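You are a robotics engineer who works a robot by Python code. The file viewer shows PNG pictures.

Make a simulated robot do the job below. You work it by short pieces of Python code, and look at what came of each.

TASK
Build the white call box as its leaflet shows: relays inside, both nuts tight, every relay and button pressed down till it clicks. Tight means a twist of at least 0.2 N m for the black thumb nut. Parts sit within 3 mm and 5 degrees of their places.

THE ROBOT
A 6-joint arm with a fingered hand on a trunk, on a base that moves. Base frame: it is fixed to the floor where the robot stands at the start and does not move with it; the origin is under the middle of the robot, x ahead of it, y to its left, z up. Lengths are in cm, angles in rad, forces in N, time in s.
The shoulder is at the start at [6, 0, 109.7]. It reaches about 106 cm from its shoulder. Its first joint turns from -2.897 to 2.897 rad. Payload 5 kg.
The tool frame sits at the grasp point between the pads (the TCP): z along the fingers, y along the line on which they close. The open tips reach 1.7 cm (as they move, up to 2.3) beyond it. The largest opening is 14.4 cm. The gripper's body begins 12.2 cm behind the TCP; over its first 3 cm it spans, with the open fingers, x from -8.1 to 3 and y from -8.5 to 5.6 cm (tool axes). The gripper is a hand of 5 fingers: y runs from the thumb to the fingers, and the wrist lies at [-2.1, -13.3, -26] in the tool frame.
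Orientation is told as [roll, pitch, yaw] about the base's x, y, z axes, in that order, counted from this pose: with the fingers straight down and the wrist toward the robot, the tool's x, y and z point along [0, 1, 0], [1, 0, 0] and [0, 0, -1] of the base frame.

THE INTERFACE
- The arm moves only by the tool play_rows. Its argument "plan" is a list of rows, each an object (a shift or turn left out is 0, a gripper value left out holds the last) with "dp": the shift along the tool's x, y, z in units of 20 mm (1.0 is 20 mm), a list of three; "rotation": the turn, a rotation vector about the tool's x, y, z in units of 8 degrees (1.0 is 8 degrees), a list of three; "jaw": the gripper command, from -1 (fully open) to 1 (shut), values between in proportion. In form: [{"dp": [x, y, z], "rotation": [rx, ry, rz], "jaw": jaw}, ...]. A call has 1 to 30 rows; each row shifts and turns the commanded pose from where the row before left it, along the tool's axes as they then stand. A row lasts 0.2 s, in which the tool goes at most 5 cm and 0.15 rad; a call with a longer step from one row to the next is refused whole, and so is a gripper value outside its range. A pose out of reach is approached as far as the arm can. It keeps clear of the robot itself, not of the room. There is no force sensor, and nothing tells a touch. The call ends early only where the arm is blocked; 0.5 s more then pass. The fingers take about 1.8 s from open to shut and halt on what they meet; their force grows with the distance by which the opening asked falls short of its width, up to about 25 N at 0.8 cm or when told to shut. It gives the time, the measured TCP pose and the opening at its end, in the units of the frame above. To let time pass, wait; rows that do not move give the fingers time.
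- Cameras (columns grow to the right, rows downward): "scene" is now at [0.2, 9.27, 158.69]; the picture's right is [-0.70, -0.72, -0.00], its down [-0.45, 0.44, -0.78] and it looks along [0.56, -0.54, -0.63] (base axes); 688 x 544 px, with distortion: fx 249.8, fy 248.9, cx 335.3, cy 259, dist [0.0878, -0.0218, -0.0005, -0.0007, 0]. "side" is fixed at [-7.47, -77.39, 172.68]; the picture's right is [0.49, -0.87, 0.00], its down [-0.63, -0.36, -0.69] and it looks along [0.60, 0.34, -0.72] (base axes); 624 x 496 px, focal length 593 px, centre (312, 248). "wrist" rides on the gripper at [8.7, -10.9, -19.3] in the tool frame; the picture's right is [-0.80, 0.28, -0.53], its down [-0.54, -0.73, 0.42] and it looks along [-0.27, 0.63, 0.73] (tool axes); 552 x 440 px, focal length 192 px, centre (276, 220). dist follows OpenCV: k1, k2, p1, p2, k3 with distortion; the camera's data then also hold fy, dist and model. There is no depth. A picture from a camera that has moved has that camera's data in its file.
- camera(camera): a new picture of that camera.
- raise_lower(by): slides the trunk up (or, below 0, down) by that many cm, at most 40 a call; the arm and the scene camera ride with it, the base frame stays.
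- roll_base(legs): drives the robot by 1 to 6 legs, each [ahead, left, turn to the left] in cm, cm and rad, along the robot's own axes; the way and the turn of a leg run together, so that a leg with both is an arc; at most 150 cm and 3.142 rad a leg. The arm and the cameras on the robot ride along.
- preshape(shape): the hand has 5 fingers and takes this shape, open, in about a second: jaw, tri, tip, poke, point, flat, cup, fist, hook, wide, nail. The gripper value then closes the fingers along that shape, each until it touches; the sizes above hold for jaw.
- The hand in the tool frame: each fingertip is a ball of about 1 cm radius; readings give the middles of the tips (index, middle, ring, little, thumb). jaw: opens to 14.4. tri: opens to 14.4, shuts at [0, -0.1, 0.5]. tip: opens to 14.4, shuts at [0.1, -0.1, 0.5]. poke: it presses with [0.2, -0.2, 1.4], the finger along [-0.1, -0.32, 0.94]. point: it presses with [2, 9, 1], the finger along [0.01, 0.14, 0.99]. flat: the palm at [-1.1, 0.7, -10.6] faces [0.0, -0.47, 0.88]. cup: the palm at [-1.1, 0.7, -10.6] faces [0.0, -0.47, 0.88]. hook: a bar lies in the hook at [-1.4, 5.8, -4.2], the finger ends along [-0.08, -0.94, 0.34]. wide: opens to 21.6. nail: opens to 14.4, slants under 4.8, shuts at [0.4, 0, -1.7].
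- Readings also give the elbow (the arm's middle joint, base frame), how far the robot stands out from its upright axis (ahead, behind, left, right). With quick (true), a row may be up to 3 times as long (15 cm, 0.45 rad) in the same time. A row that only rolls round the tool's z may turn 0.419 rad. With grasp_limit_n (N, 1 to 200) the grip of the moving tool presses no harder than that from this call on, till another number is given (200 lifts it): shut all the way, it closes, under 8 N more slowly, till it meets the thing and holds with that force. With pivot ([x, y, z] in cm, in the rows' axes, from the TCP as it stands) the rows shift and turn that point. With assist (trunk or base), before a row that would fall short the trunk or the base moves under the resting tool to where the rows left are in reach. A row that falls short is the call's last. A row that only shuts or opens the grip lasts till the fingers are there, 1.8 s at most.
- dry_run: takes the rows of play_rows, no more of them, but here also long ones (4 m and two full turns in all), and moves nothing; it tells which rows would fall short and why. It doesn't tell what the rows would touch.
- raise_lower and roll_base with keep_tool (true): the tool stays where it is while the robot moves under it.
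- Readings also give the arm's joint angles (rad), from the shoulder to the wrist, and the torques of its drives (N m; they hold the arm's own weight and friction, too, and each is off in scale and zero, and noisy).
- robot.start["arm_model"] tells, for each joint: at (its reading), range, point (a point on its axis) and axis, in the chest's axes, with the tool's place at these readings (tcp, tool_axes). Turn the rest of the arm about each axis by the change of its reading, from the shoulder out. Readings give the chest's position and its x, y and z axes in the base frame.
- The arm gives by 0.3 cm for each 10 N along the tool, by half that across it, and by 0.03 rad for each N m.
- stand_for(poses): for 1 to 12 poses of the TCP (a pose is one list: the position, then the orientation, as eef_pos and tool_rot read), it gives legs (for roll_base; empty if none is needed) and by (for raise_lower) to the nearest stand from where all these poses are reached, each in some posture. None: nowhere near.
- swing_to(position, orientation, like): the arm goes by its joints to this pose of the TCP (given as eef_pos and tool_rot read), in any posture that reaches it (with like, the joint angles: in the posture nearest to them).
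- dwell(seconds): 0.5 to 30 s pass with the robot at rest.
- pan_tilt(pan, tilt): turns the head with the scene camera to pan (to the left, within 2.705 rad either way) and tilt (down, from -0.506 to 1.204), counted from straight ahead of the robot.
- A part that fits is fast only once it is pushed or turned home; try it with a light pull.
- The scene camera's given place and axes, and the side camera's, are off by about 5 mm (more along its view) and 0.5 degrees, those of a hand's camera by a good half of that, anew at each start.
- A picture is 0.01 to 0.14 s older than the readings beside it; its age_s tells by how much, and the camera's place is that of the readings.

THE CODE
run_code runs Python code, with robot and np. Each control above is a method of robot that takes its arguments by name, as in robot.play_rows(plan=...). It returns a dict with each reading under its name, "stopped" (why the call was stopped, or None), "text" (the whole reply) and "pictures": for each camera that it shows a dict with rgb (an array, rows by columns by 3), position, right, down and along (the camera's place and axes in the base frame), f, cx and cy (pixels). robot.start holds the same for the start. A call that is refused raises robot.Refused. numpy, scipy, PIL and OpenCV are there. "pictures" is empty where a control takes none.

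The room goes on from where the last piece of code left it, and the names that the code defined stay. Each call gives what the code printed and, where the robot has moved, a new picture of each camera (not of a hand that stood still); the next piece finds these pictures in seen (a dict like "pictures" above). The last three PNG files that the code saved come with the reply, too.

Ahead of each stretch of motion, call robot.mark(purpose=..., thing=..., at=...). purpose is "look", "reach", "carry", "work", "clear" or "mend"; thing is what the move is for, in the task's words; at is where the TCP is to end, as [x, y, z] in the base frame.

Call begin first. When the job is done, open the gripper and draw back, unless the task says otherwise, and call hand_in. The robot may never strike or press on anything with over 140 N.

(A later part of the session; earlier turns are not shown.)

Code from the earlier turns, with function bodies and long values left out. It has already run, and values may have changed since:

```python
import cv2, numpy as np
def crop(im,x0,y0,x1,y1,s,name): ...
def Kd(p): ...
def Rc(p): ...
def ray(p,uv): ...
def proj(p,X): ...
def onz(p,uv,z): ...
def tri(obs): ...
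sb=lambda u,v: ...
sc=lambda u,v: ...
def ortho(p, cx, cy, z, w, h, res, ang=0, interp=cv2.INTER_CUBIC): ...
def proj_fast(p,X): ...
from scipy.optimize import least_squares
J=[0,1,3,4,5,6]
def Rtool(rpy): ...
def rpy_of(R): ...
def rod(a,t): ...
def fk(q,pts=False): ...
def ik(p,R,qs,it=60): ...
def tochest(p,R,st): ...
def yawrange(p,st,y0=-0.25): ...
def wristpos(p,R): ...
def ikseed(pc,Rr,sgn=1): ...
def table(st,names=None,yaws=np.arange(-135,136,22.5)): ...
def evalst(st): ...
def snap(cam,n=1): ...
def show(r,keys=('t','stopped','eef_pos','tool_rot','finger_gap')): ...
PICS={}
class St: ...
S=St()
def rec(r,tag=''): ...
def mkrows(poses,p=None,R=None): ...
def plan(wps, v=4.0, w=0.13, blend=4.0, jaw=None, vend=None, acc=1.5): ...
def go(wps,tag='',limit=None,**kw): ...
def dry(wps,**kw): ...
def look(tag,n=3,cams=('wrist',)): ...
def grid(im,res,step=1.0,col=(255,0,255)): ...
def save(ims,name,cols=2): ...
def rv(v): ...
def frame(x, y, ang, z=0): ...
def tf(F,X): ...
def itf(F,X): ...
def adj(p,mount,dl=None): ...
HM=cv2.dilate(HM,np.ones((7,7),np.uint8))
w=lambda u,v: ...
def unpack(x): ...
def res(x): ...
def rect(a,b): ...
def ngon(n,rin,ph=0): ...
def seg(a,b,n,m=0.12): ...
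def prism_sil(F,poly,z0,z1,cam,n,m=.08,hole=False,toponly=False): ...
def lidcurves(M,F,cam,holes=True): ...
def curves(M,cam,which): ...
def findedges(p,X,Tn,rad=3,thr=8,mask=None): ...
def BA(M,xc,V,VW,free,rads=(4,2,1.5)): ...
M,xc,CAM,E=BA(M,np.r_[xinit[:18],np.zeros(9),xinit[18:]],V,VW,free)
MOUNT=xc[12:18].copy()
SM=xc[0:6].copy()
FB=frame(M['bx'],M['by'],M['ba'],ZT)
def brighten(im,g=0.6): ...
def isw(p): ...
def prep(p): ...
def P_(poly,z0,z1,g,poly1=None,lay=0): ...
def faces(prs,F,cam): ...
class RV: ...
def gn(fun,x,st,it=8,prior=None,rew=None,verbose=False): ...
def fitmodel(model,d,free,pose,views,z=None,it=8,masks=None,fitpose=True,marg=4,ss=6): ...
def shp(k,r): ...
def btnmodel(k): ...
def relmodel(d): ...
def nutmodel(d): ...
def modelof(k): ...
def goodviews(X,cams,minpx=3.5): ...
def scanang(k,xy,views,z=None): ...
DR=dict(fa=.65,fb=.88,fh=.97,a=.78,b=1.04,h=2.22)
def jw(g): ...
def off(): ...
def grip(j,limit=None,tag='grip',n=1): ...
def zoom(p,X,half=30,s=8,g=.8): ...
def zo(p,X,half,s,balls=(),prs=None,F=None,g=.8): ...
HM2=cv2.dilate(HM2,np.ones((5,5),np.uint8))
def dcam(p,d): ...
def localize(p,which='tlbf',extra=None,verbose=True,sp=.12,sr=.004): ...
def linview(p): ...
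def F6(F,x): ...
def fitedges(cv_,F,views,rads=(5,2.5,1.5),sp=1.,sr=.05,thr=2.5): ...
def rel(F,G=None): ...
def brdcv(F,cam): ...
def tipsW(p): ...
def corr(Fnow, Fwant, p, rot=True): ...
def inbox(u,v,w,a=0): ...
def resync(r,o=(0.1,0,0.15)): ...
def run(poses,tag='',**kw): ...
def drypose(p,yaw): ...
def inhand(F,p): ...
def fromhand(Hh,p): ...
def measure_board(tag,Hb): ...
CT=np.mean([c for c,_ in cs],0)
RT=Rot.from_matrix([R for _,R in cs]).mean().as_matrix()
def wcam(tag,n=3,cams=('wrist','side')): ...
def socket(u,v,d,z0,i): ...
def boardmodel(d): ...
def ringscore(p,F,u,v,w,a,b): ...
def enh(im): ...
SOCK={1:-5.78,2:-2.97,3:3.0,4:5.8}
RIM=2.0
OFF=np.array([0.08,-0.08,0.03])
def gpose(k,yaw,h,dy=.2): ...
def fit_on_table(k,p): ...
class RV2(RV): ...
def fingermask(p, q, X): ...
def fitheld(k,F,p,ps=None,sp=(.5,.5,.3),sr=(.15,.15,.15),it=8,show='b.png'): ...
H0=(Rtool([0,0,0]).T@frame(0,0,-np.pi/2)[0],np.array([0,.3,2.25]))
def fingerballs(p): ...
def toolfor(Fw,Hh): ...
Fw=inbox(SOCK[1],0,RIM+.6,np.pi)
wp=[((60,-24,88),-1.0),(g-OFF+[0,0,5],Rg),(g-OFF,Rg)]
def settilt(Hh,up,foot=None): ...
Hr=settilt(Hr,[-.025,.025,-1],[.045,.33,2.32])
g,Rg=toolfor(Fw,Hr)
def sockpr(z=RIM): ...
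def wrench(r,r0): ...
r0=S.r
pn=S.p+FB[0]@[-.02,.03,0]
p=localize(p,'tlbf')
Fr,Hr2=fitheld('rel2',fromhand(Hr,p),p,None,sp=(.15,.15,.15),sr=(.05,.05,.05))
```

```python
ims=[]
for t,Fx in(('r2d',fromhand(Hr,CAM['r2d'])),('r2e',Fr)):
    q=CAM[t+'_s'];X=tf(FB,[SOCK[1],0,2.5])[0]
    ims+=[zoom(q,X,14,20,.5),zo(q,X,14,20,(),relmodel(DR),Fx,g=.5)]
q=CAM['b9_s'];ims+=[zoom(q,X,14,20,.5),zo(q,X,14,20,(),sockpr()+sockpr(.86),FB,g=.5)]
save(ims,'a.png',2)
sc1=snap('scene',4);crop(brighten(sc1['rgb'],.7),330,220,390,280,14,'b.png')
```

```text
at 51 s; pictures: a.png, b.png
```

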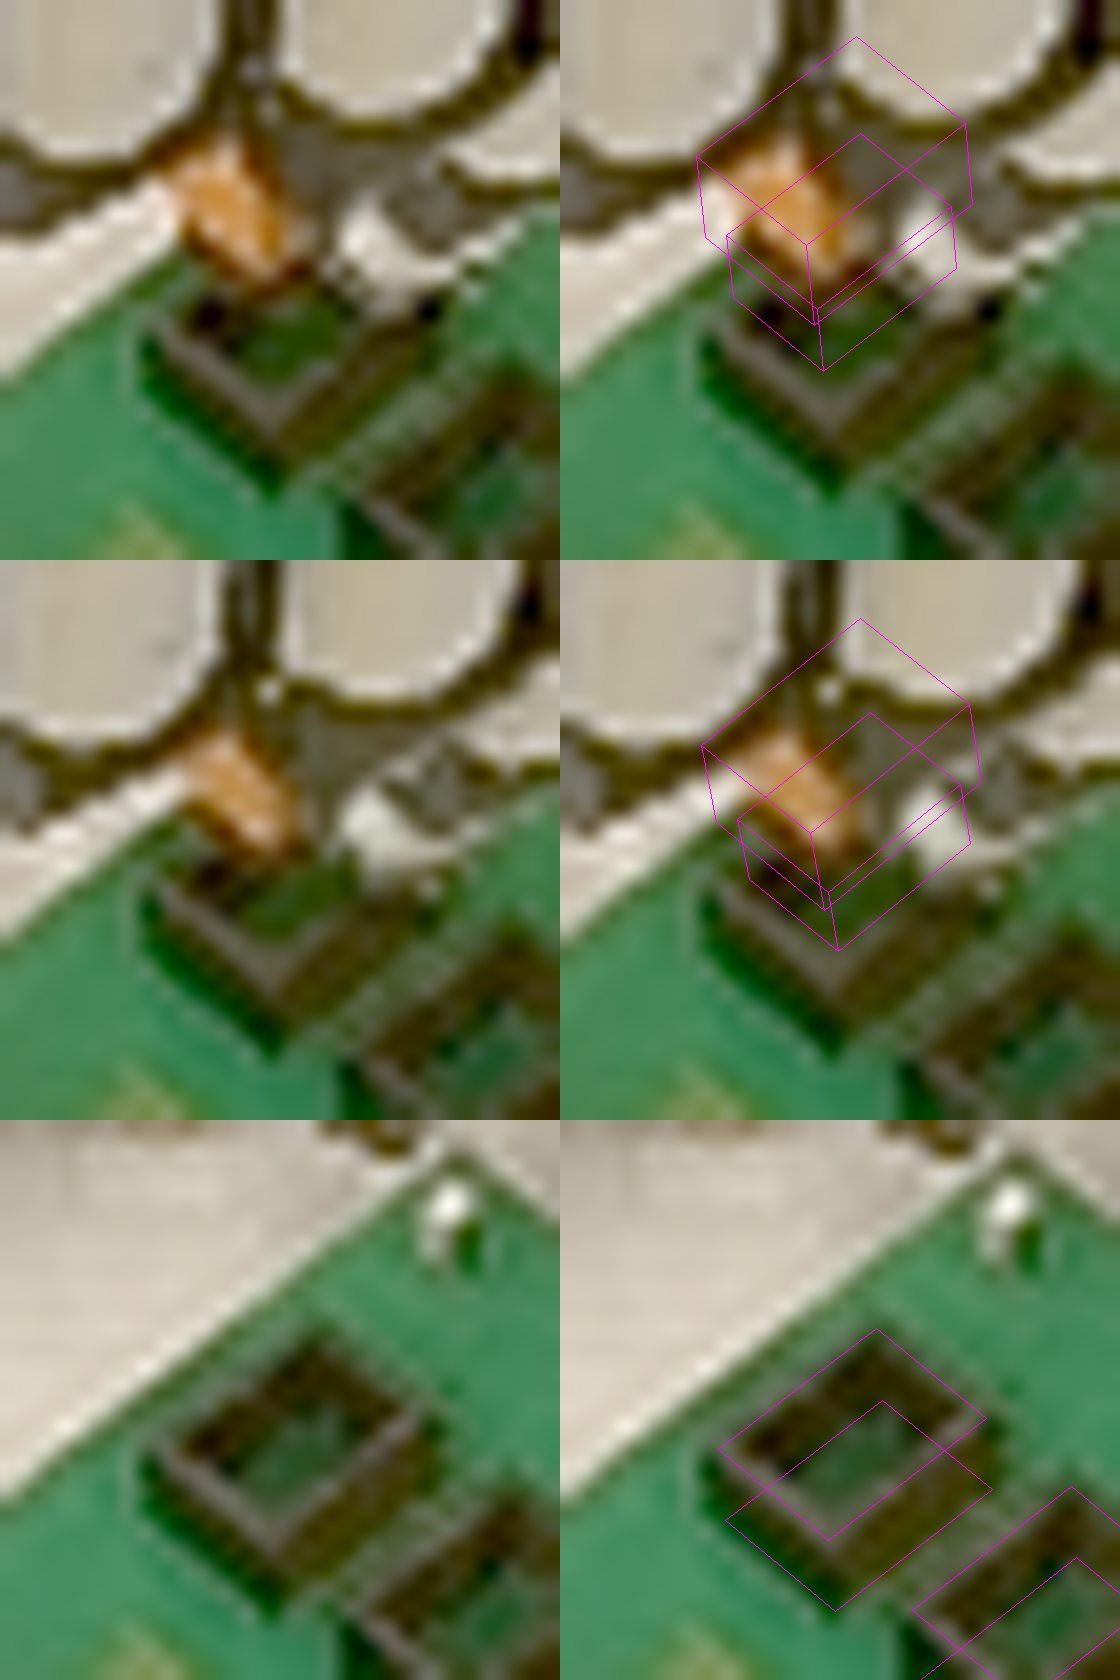

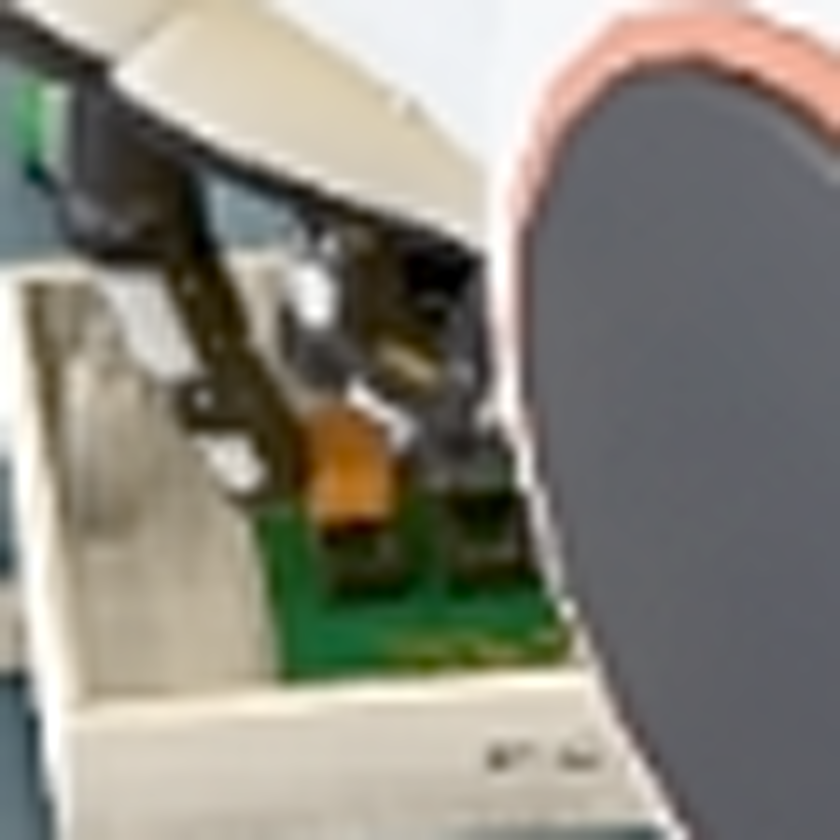

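```python
robot.mark(purpose='work',thing='orange relay',at=list(map(float,S.p)))
pb=S.p.copy();sh=FB[0]@[-.02,-.12,0]
run([(pb+[0,0,.4],S.R,None),(pb+[0,0,.72]+sh*.5,S.R,None),(pb+[0,0,.72]+sh,S.R,None),(pb+[0,0,.55]+sh,S.R,None),(pb+[0,0,.35]+sh,S.R,None),(pb+[0,0,.15]+sh,S.R,None),(pb+[0,0,.15]+sh,S.R,None)],'retry');print(S.r['fingertips'],'F',wrench(S.r,r0))
def chk(tag,k,Hh,which='tlbf',side=False,sp=(.1,.1,.1),sr=(.04,.04,.04),show='b.png'):
    p=wcam(tag);p['mask']=HM2;p=localize(p,which);CAM[tag]=p
    Fr,H2=fitheld(k,fromhand(Hh,p),p,CAM[tag+'_s'] if side else None,sp=sp,sr=sr,show=show)
    f=lambda F:(itf(FB,F[1])[0].round(2),'up',(FB[0].T@F[0][:,2])[:2].round(3),'yaw %.3f'%np.arctan2(*(FB[0].T@F[0][:,0])[1::-1]))
    print(' old',*f(fromhand(Hh,p)),'\n new',*f(Fr));return p,Fr,H2
p,Fr,H2=chk('r2f','rel2',Hr)
```

```text
retry t 53.1 stop None pos [50.48, -33.14, 82.75] rot [-0.022, -0.027, -1.845] gap 1.35 | meas-cmd [ 0.07 -0.04  0.59] [-0.003 -0.002 -0.001]
[[0.26, 1.64, 0.42], [-1.17, -0.22, -8.26], [-3.47, -0.68, -9.27], [-5.15, -0.83, -10.01], [0.2, -1.62, 0.42]] F [-0.3  0.   8. ]
loc 98 med 0.09 [ 0.15  0.11 -0.21] [-0.001 -0.002  0.   ] 0.61
rel2 held: foot in tool [0.09 0.43 2.27] up in tool [-0.042  0.017 -0.999] sd [0.026 0.017 0.038 0.015 0.017 0.014] rms 0.0165
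 old [-6.21 -0.09  2.05] up [-0.003 -0.004] yaw -3.141 
 new [-6.11 -0.05  2.1 ] up [-0.012 -0.021] yaw 3.113
at 53 s; pictures: scene, wrist, side, b.png
```

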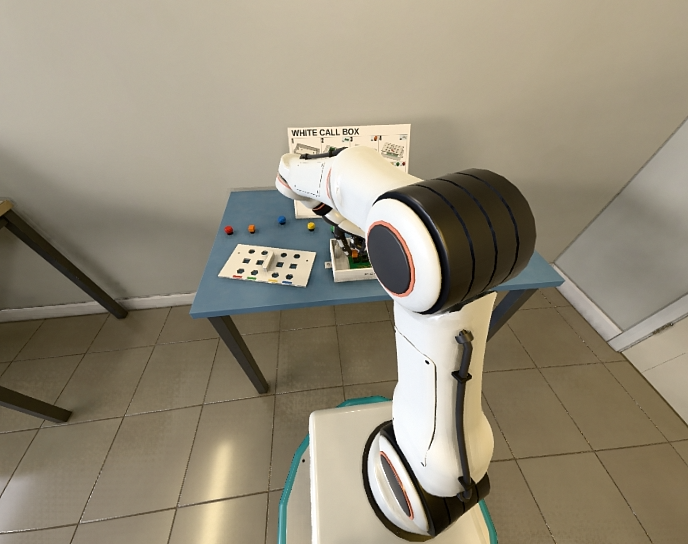

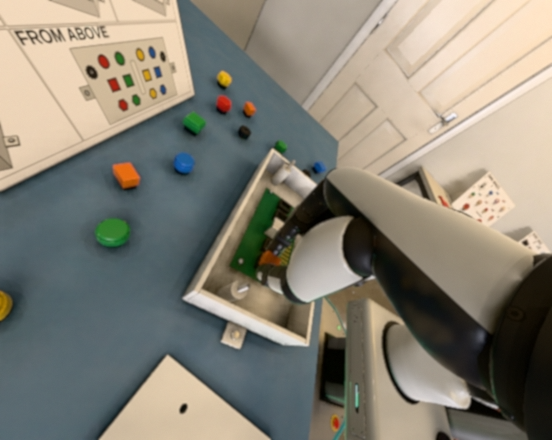

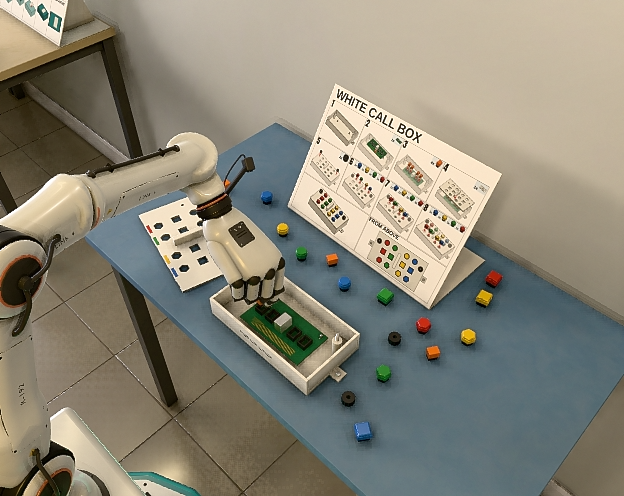

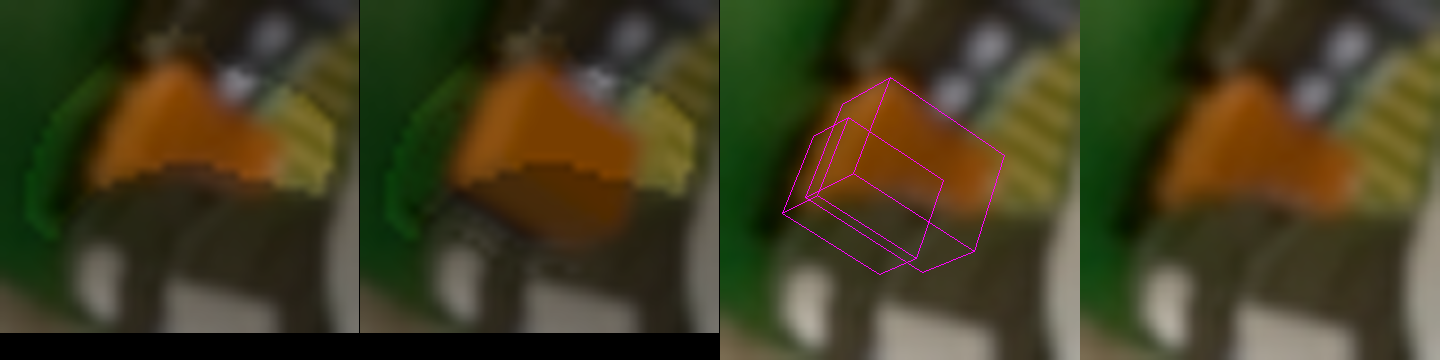

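```python
def showloc(p,which='tlbf',box=(0,0,400,440),s=2):
    X,Tn=curves(M,p['position'],which);e=findedges(p,X,Tn,1.5,mask=p.get('mask',HM));im=cv2.resize(p['rgb'],None,fx=s,fy=s,interpolation=cv2.INTER_CUBIC);uv=proj_fast(p,X)
    for a,b,k in zip(uv,e['e'],e['ok']):
        if 0<a[0]<552 and 0<a[1]<440:
            cv2.circle(im,tuple(((a+.5)*s-.5).round().astype(int).tolist()),1,(0,255,0) if k else (255,0,0),-1)
    return im[box[1]*s:box[3]*s,box[0]*s:box[2]*s]
save([showloc(CAM[t],box=(140,130,350,400),s=4) for t in('r2e','r2f')],'a.png')
for t in('r2d','r2e','r2f'): print(itf(FB,CAM[t]['meas'][0]),itf(FB,CAM[t]['meas0'][0]),itf(FB,CAM[t]['tcp'][0]),itf(FB,CAM[t]['cmd'][0]))
```

```text
[[-6.238  0.022  5.045]] [[-6.024  0.049  5.135]] [[-6.168 -0.037  4.853]] [[-6.225 -0.079  4.881]]
[[-6.263 -0.017  4.479]] [[-6.172  0.103  4.505]] [[-6.206  0.032  4.394]] [[-6.245 -0.049  3.781]]
[[-6.47  -0.193  4.574]] [[-6.245 -0.092  4.525]] [[-6.609 -0.079  4.365]] [[-6.265 -0.169  3.931]]
at 53 s; pictures: a.png
```

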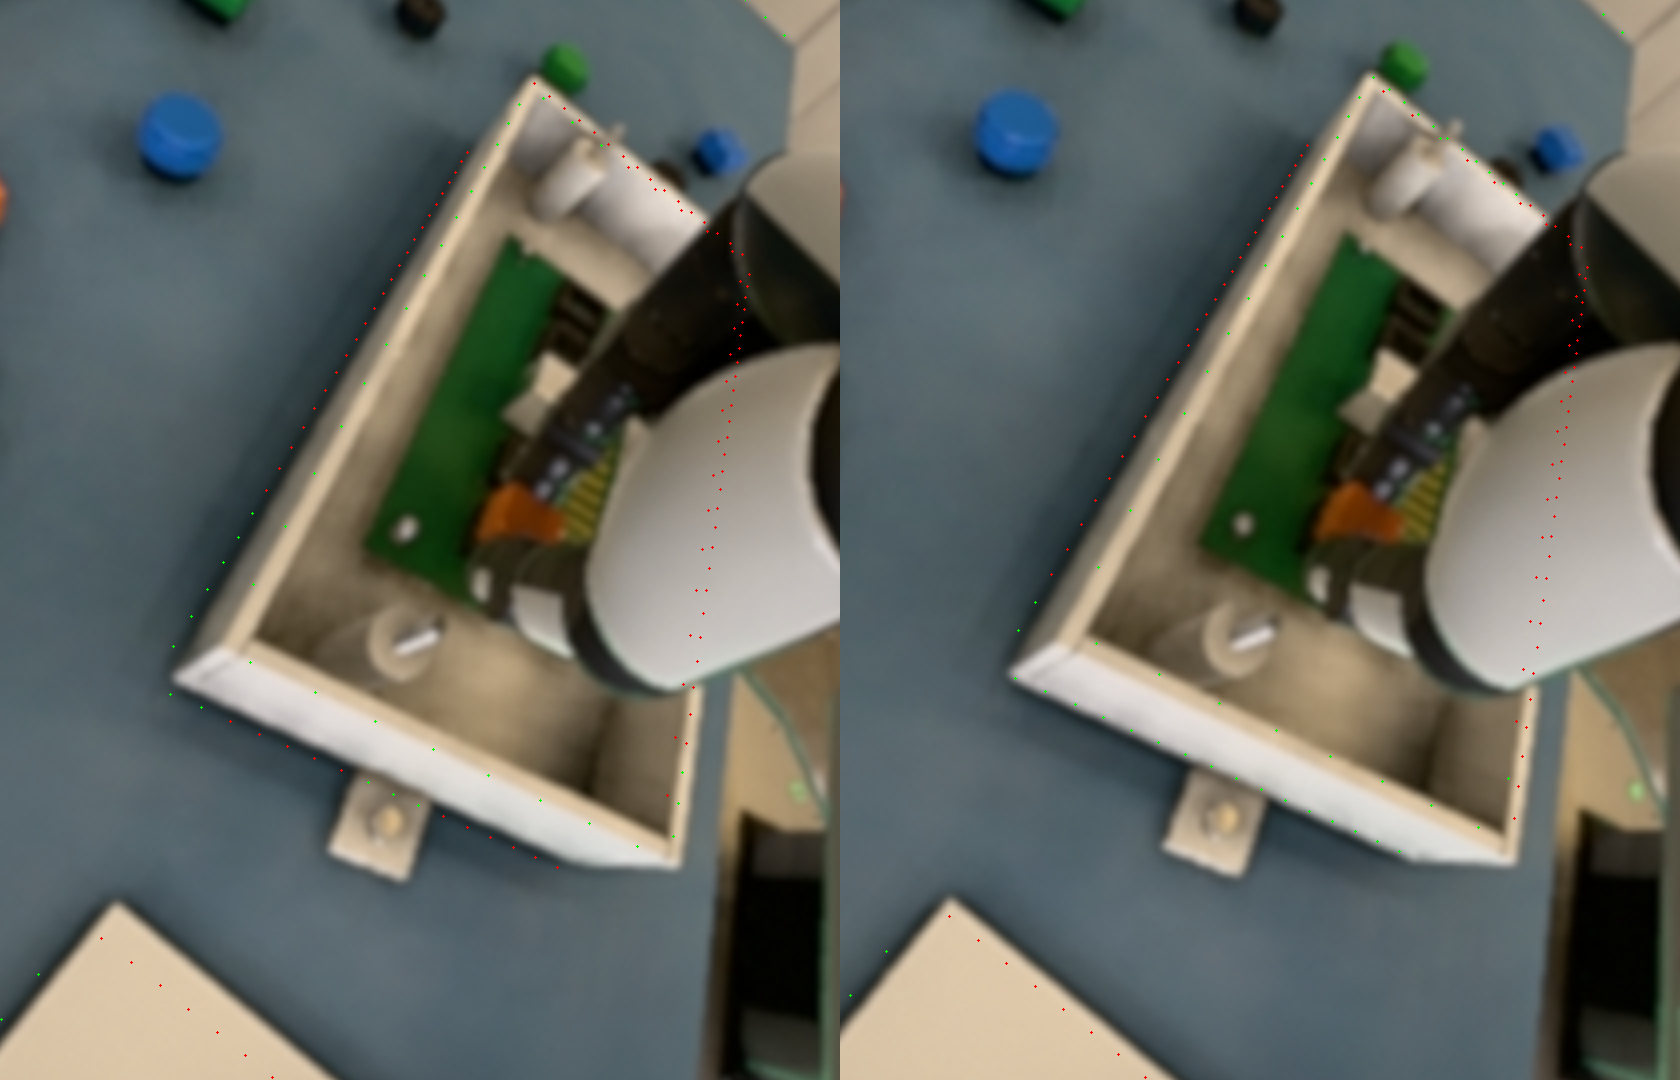

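```python
def localize(p,which='tlbf',extra=None,verbose=True,sp=.3,sr=.005,rads=(10,7,4,2,1.5,1.3)):
    x=np.r_[np.zeros(6),.6];X,Tn=curves(M,p['position'],which)
    if extra is not None: X=np.vstack([X,extra[0]]);Tn=np.vstack([Tn,extra[1]])
    L=itf(FB,X);inner=(np.abs(L[:,0])<12.95)&(np.abs(L[:,1])<6.8)
    for rad in rads:
        e=findedges(dcam(p,x),X,Tn,rad,mask=p.get('mask',HM),thr=8 if rad<3 else 14);k=e['ok']&(~inner if rad>3 else True)
        def f(x,raw=False):
            z=(((proj_fast(dcam(p,x),X[k])-e['e'][k])*e['n'][k]).sum(1)-x[6]*e['sg'][k])
            if raw: return z
            z=z/max(.2,rad*.25 if rad>2 else 0);return np.r_[np.sign(z)*np.sqrt(np.log1p(z*z))*.6,x[:3]/sp,x[3:6]/sr,(x[6]-.6)/.1]
        x=least_squares(f,x,x_scale=[.1]*3+[.003]*3+[.1],max_nfev=15).x
    if verbose: print('loc',k.sum(),'med %.2f'%np.median(np.abs(f(x,True))),x[:3].round(2),x[3:6].round(4),round(x[6],2))
    q=dcam(p,x);q['tcp']=(p['meas'][0]+x[:3],rv(x[3:6])@p['meas'][1]);q['d']=x;q['n']=k.sum();return q
for t in('r2d','r2e','r2f'):
    p=adj(PICS[t],MOUNT);p['mask']=HM2;CAM[t]=localize(p,sp=.6);print(itf(FB,CAM[t]['tcp'][0]),itf(FB,fromhand(Hr,CAM[t])[1]))
save([showloc(CAM[t],box=(0,0,400,440),s=2) for t in('r2e','r2f')],'a.png')
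```

```text
loc 157 med 0.11 [0.5  0.26 0.  ] [ 0.004 -0.003 -0.003] 0.66
[[-6.621  0.443  5.047]] [[-6.235  0.423  2.735]]
loc 153 med 0.11 [0.61 0.25 0.13] [ 0.003 -0.002 -0.002] 0.64
[[-6.666  0.513  4.607]] [[-6.28   0.504  2.295]]
loc 151 med 0.09 [0.59 0.08 0.04] [ 0.003 -0.003 -0.002] 0.64
[[-6.701  0.354  4.618]] [[-6.316  0.344  2.306]]
at 53 s; pictures: a.png
```

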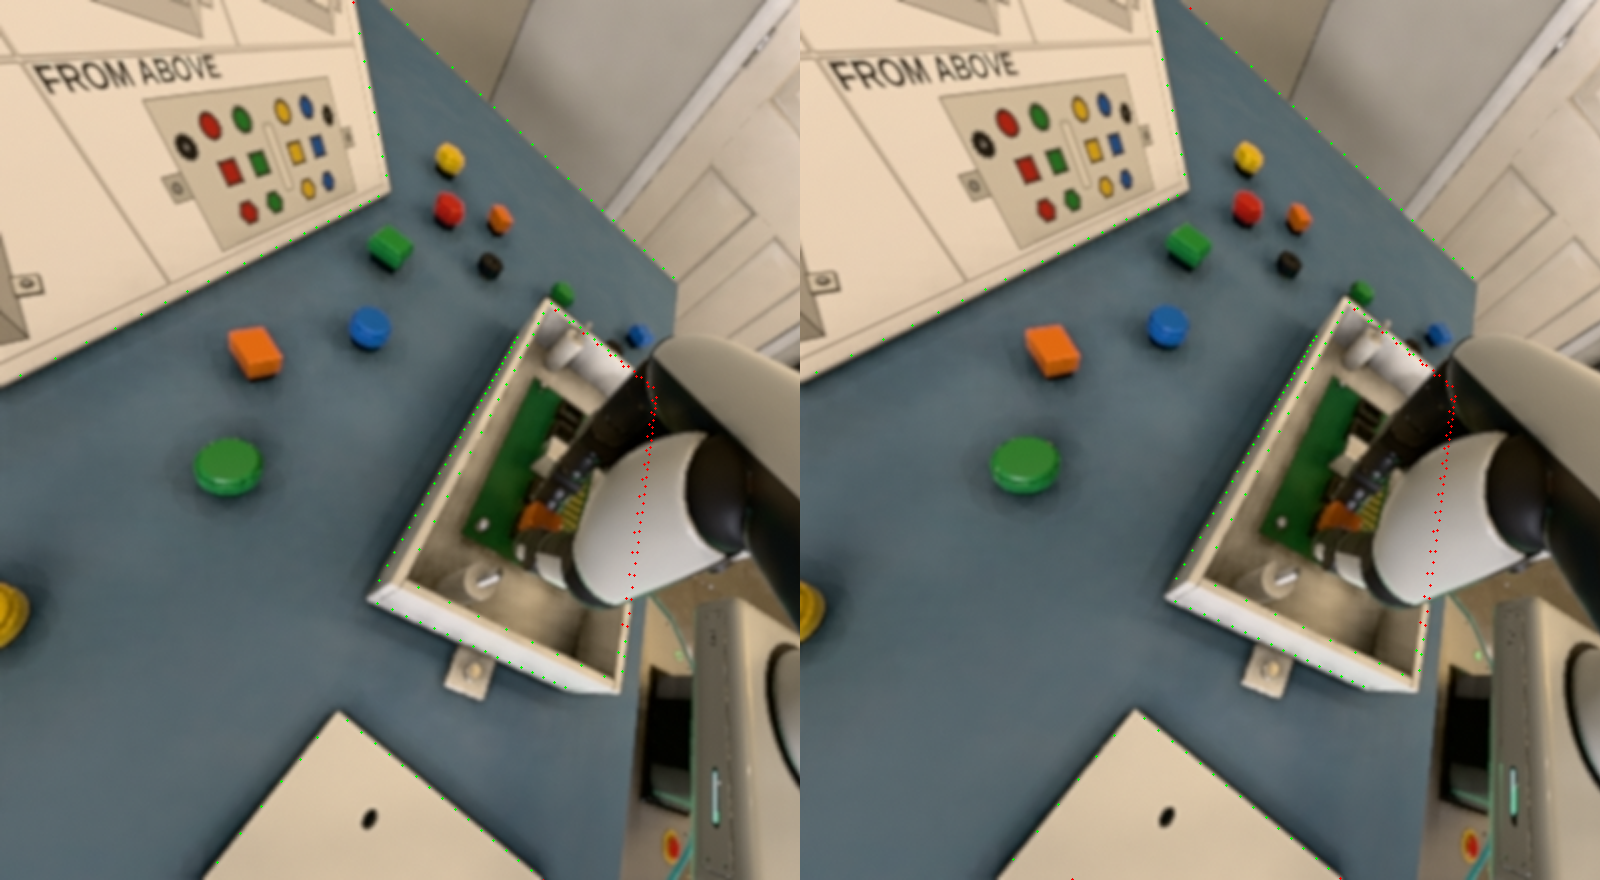

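```python
EM=np.array([.095,-.39,0]);RPSI=Rtool([0,0,-.15])
def ecorr(R): return (R-RPSI)@EM
def wcam(tag,n=3,cams=('wrist','side')):
    robot.camera(camera='wrist')
    look(tag,n,cams);q=PICS[tag];R=Rc(q).T@RT;q['meas0']=q['meas'];q['position']=q['position']+ecorr(R);q['meas']=(q['position']-R@CT,R)
    p=adj(q,MOUNT);CAM[tag]=p
    if 'side' in cams: CAM[tag+'_s']=adj(PICS[tag+'_side'],SM)
    return p
robot.mark(purpose='mend',thing='orange relay',at=list(map(float,S.p)))
pb=S.p.copy();sh=FB[0]@[.44,-.42,0]
run([(pb+[0,0,.4],S.R,None),(pb+[0,0,.7]+sh*.3,S.R,None),(pb+[0,0,.75]+sh*.8,S.R,None),(pb+[0,0,.75]+sh,S.R,None)],'shift');print(S.r['fingertips'],'F',wrench(S.r,r0))
p,Fr,H2=chk('r2g','rel2',Hr)
```

```text
shift t 54.3 stop None pos [49.97, -33.6, 83.09] rot [-0.025, -0.027, -1.845] gap 1.29 | meas-cmd [ 0.08 -0.18  0.18] [-0.002  0.001 -0.001]
[[0.26, 1.64, 0.42], [-1.17, -0.22, -8.26], [-3.47, -0.68, -9.27], [-5.15, -0.83, -10.01], [0.11, -1.56, 0.41]] F [ 0.7  0.2 -0.4]
loc 152 med 0.10 [0.02 0.01 0.03] [ 0.003 -0.004 -0.001] 0.64
rel2 held: foot in tool [0.06 0.32 2.26] up in tool [-0.017  0.038 -0.999] sd [0.024 0.015 0.039 0.016 0.017 0.014] rms 0.0180
 old [-5.88 -0.11  2.63] up [ 0.002 -0.001] yaw 3.140 
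 new [-5.89 -0.09  2.69] up [0.015 0.007] yaw 3.129
at 54 s; pictures: scene, wrist, side, b.png
```

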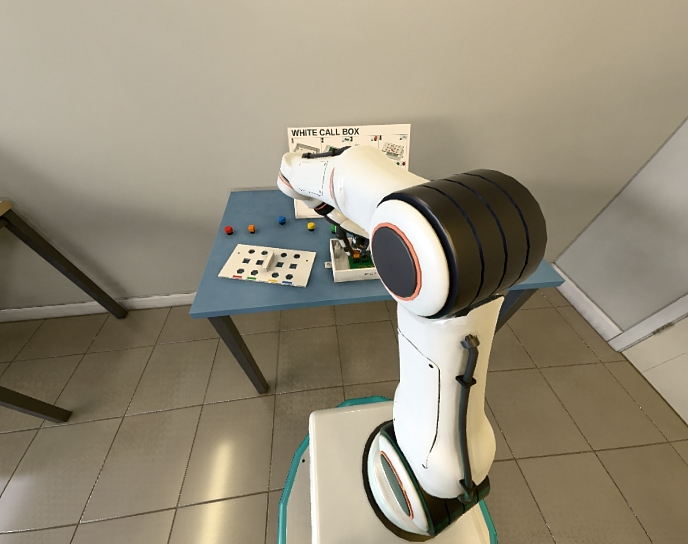

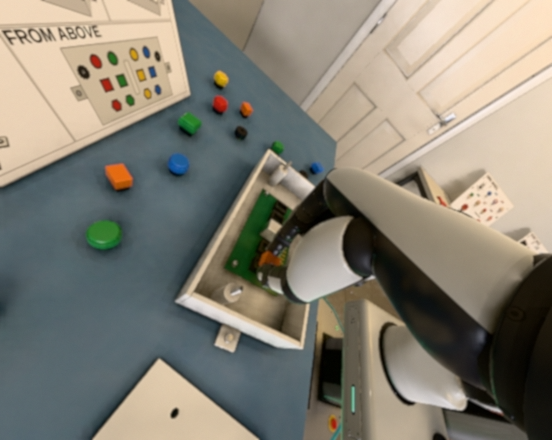

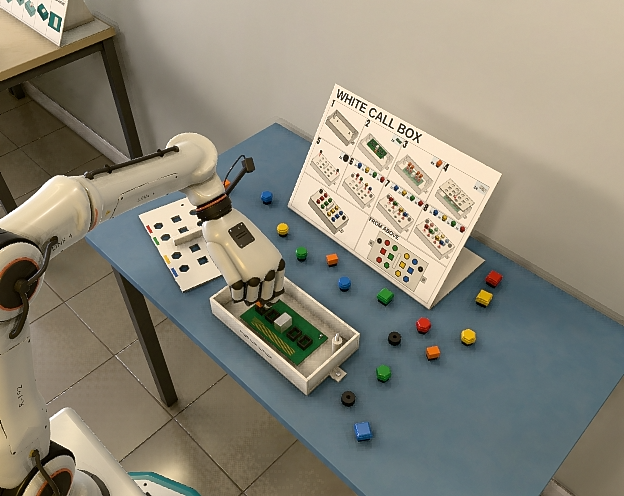

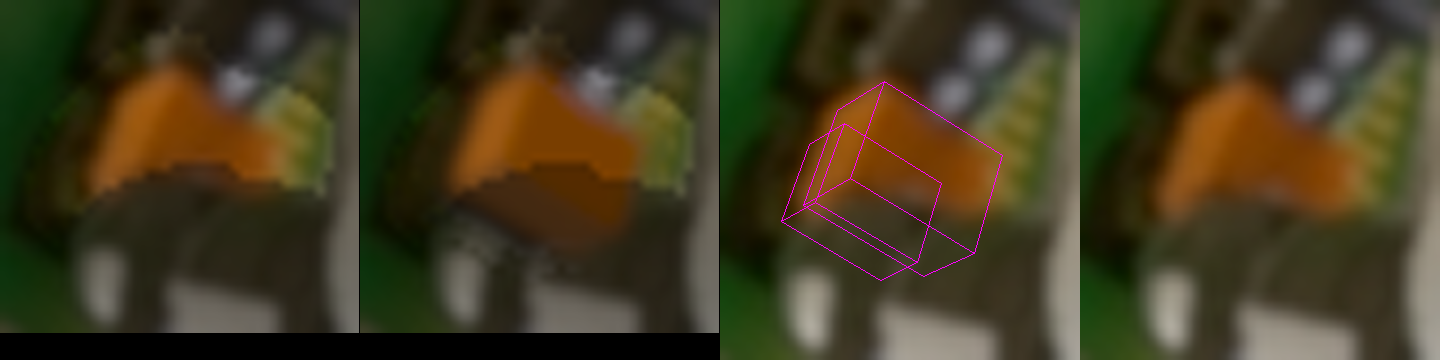

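```python
robot.mark(purpose='work',thing='orange relay',at=list(map(float,S.p-[0,0,1.05])))
pn=S.p+FB[0]@[.10,.06,0]
run([(pn-[0,0,d],S.R,None) for d in(.15,.35,.55,.8,1.05,1.05)],'insert');print(S.r['fingertips'],'F',wrench(S.r,r0))
p,Fr,H2=chk('r2h','rel2',Hr)
save([zo(p,p['tcp'][0],45,8,(),sockpr(),FB),zoom(CAM['r2h_s'],p['tcp'][0],30,12,.6)],'a.png')
```

```text
insert t 55.7 stop None pos [50.08, -33.53, 82.31] rot [-0.023, -0.024, -1.843] gap 1.29 | meas-cmd [0.15 0.   0.45] [ 0.    -0.002  0.001]
[[0.26, 1.64, 0.42], [-1.17, -0.22, -8.26], [-3.47, -0.68, -9.27], [-5.15, -0.83, -10.01], [0.11, -1.56, 0.41]] F [0.3 0.3 4.9]
loc 150 med 0.11 [-0.14  0.11  0.  ] [ 0.003 -0.003 -0.001] 0.66
rel2 held: foot in tool [0.07 0.35 2.28] up in tool [-0.038  0.036 -0.999] sd [0.024 0.016 0.038 0.017 0.017 0.014] rms 0.0149
 old [-5.76  0.01  1.81] up [ 0.002 -0.003] yaw 3.140 
 new [-5.75  0.04  1.86] up [ 0.013 -0.017] yaw 3.132
at 56 s; pictures: scene, wrist, side, b.png, a.png
```

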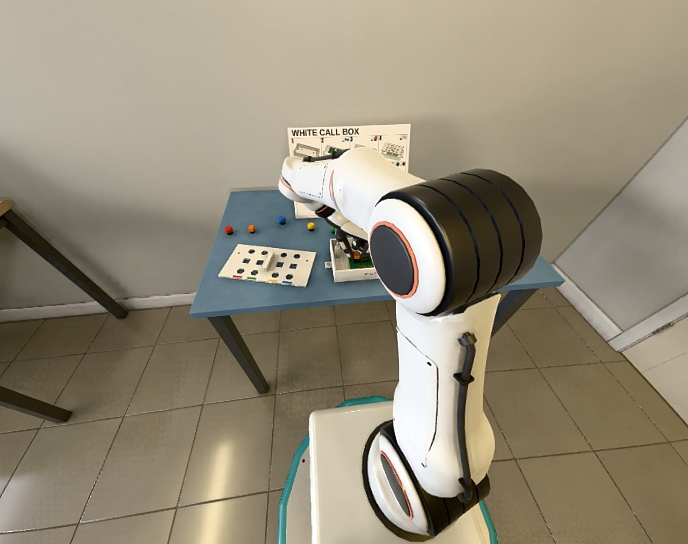

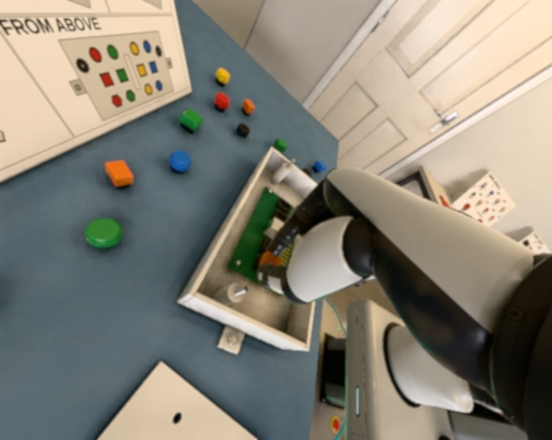

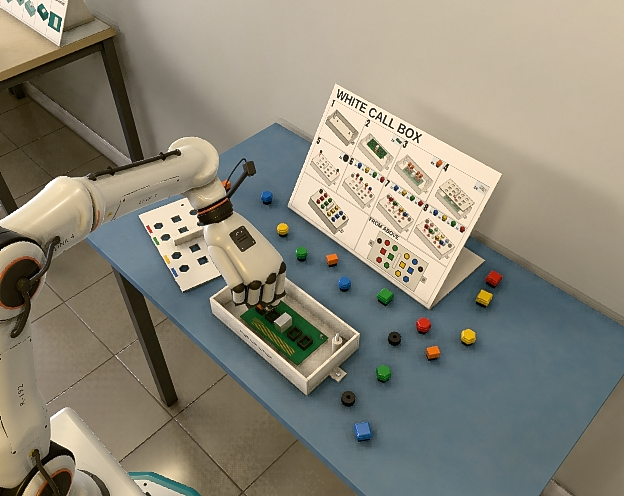

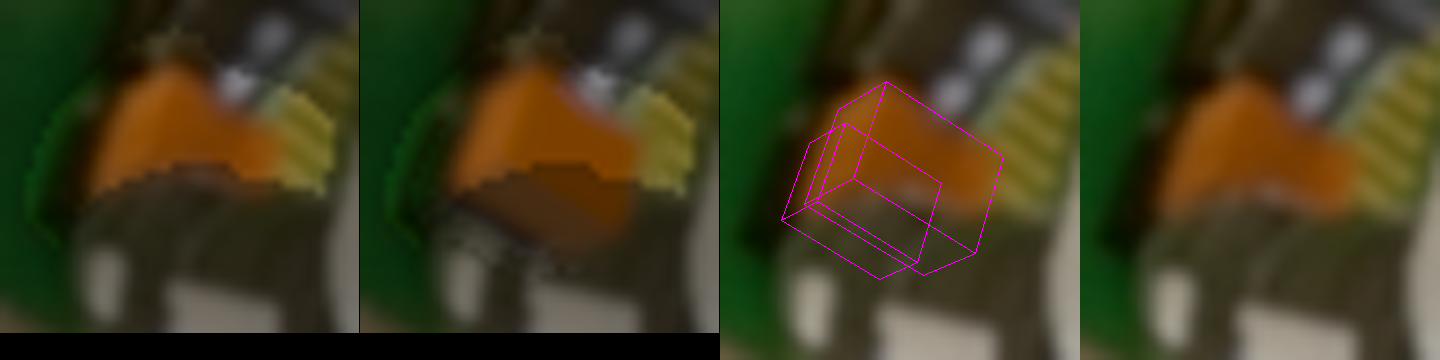

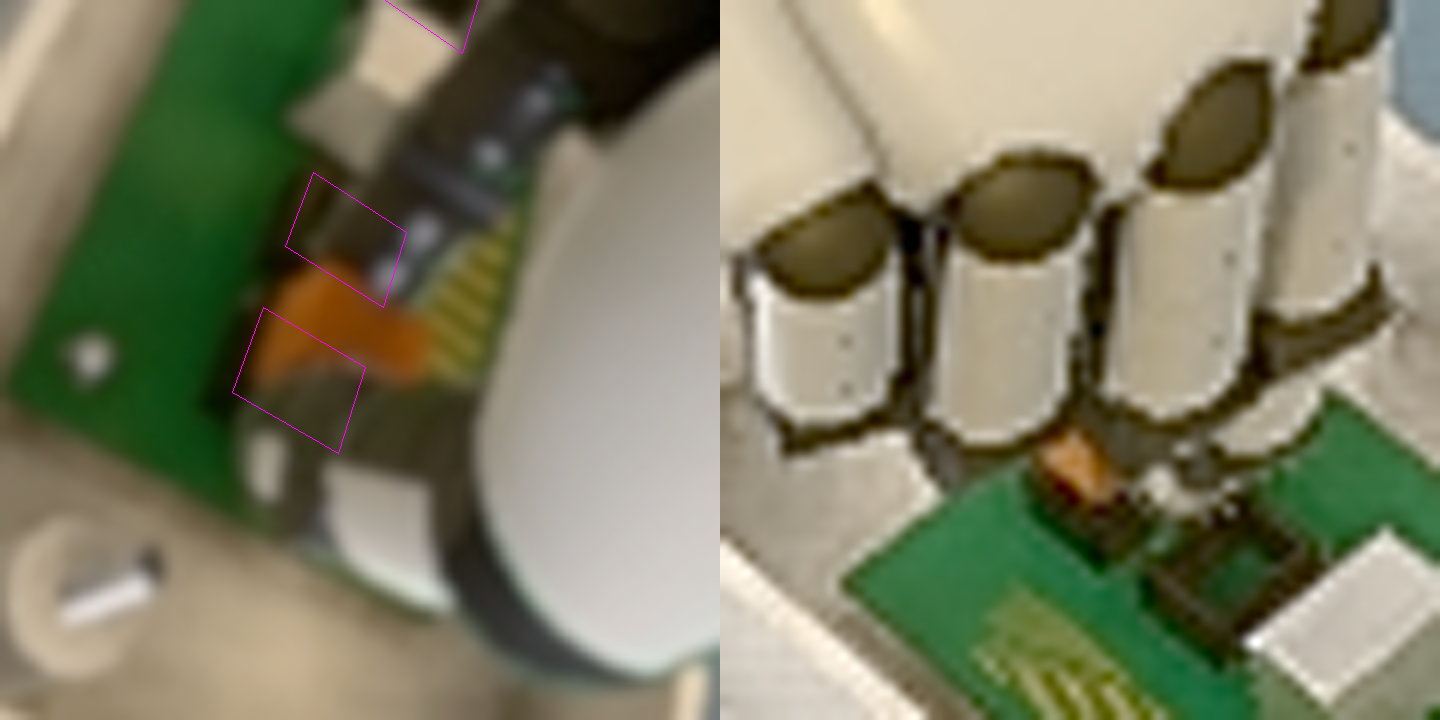

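```python
pn=S.p.copy()
run([(pn-[0,0,d],S.R,None) for d in(.2,.4,.6,.6)],'push',grasp_limit_n=16);print(S.r['fingertips'],'F',wrench(S.r,r0))
p,Fr,H2=chk('r2i','rel2',Hr,sp=(.15,.15,.3))
save([zo(p,p['tcp'][0],45,8,(),sockpr(),FB),zoom(CAM['r2i_s'],p['tcp'][0],30,12,.6)],'a.png')
```

```text
push t 56.7 stop None pos [49.89, -33.55, 81.98] rot [-0.02, -0.026, -1.843] gap 1.26 | meas-cmd [-0.04 -0.02  0.72] [-0.002 -0.005  0.001]
[[0.03, 1.55, 0.55], [-1.17, -0.22, -8.26], [-3.47, -0.68, -9.27], [-5.15, -0.83, -10.01], [0.11, -1.56, 0.41]] F [ 1.2 -0.2  8.9]
loc 149 med 0.10 [-0.08  0.04  0.09] [ 0.003 -0.005 -0.001] 0.67
rel2 held: foot in tool [0.02 0.37 2.24] up in tool [-0.026  0.008 -1.   ] sd [0.051 0.035 0.078 0.017 0.018 0.015] rms 0.0157
 old [-5.78  0.04  1.48] up [ 0.001 -0.006] yaw 3.140 
 new [-5.75  0.01  1.56] up [-0.015 -0.006] yaw 3.109
at 57 s; pictures: scene, wrist, side, b.png, a.png
```

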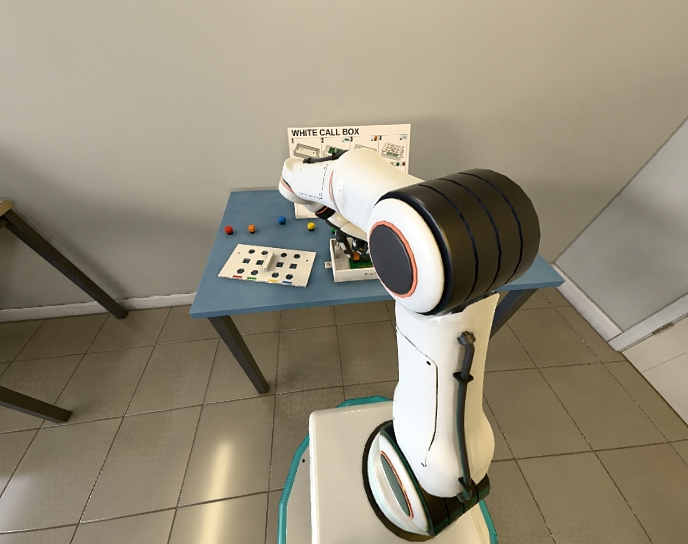

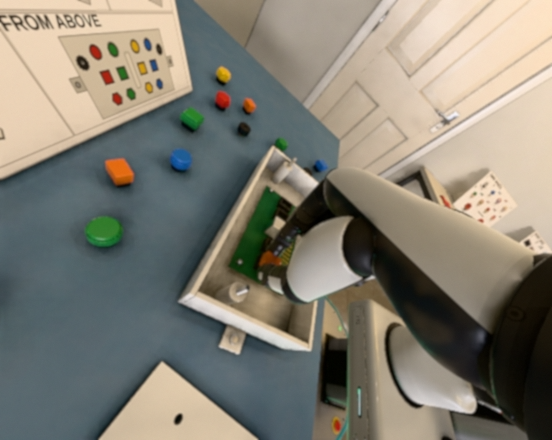

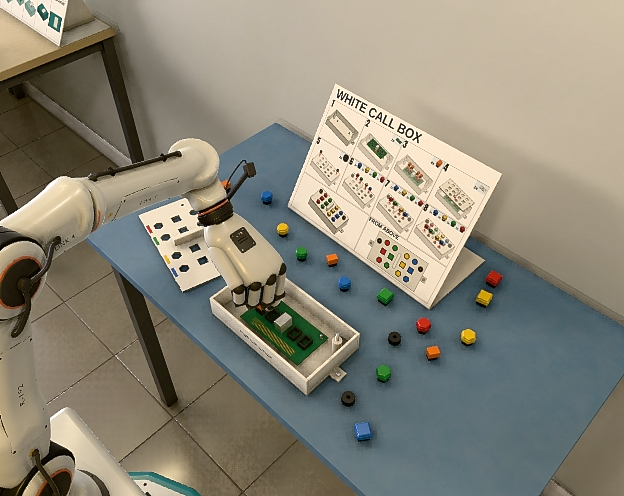

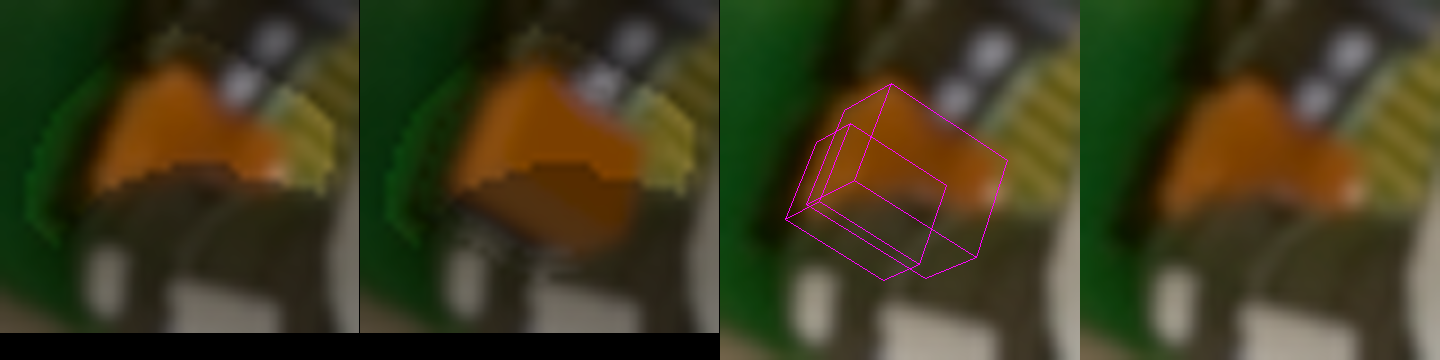

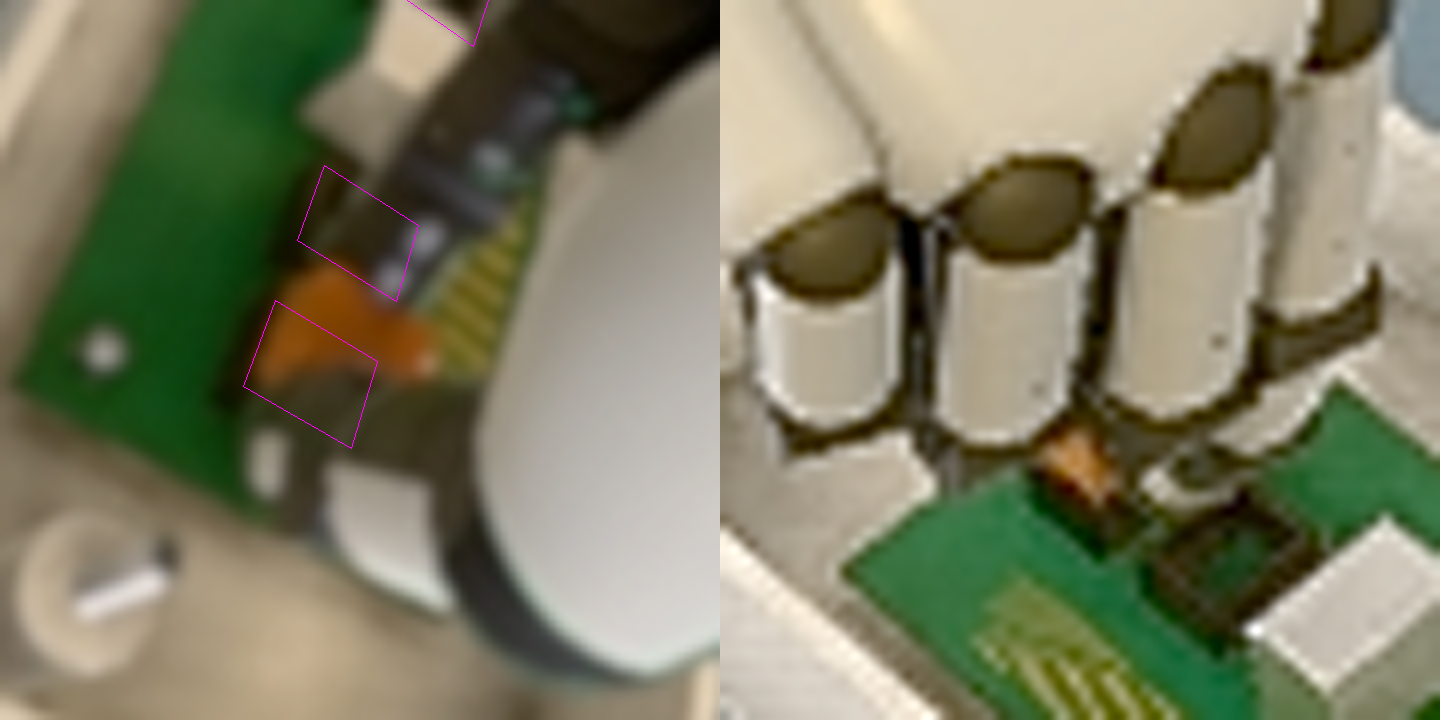

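```python
for i in range(2):
    pn=S.p.copy()
    run([(pn-[0,0,d],S.R,None) for d in(.18,.35,.35)],'push',grasp_limit_n=22);print(S.r['fingertips'],'F',wrench(S.r,r0))
    p,Fr,H2=chk('r2j%d'%i,'rel2',Hr,sp=(.15,.15,.3))
save([zo(p,p['tcp'][0],45,8,(),sockpr(),FB),zoom(CAM['r2j1_s'],p['tcp'][0],30,12,.6)],'a.png')
```

```text
push t 57.3 stop None pos [49.91, -33.7, 81.78] rot [-0.019, -0.03, -1.843] gap 1.19 | meas-cmd [-0.02 -0.17  0.87] [-0.006 -0.004  0.001]
[[0.06, 1.31, 0.47], [-1.17, -0.22, -8.26], [-3.47, -0.68, -9.27], [-5.15, -0.83, -10.01], [0.11, -1.56, 0.41]] F [-1.6  0.8 15.8]
loc 146 med 0.10 [-0.09  0.1   0.09] [ 0.004 -0.001 -0.002] 0.65
rel2 held: foot in tool [0.02 0.28 2.23] up in tool [-0.033  0.028 -0.999] sd [0.05  0.031 0.066 0.016 0.018 0.015] rms 0.0151
 old [-5.76  0.07  1.37] up [-0.002 -0.008] yaw 3.141 
 new [-5.82  0.05  1.46] up [ 0.001 -0.017] yaw 3.126
push t 58.0 stop None pos [49.97, -33.47, 81.75] rot [-0.015, -0.033, -1.843] gap 1.17 | meas-cmd [0.04 0.06 1.19] [-0.01  -0.007  0.001]
[[0.06, 1.31, 0.47], [-1.17, -0.22, -8.26], [-3.47, -0.68, -9.27], [-5.15, -0.83, -10.01], [0.11, -1.56, 0.41]] F [-0.1 -0.  19.9]
loc 144 med 0.09 [-0.  0. -0.] [ 0.004 -0.005 -0.002] 0.63
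rel2 held: foot in tool [0.01 0.3  2.24] up in tool [-0.047  0.018 -0.999] sd [0.05  0.036 0.079 0.017 0.018 0.015] rms 0.0153
 old [-5.77  0.07  1.31] up [-0.005 -0.012] yaw -3.141 
 new [-5.8   0.04  1.39] up [-0.012 -0.034] yaw 3.131
at 58 s; pictures: scene, wrist, side, b.png, a.png
```

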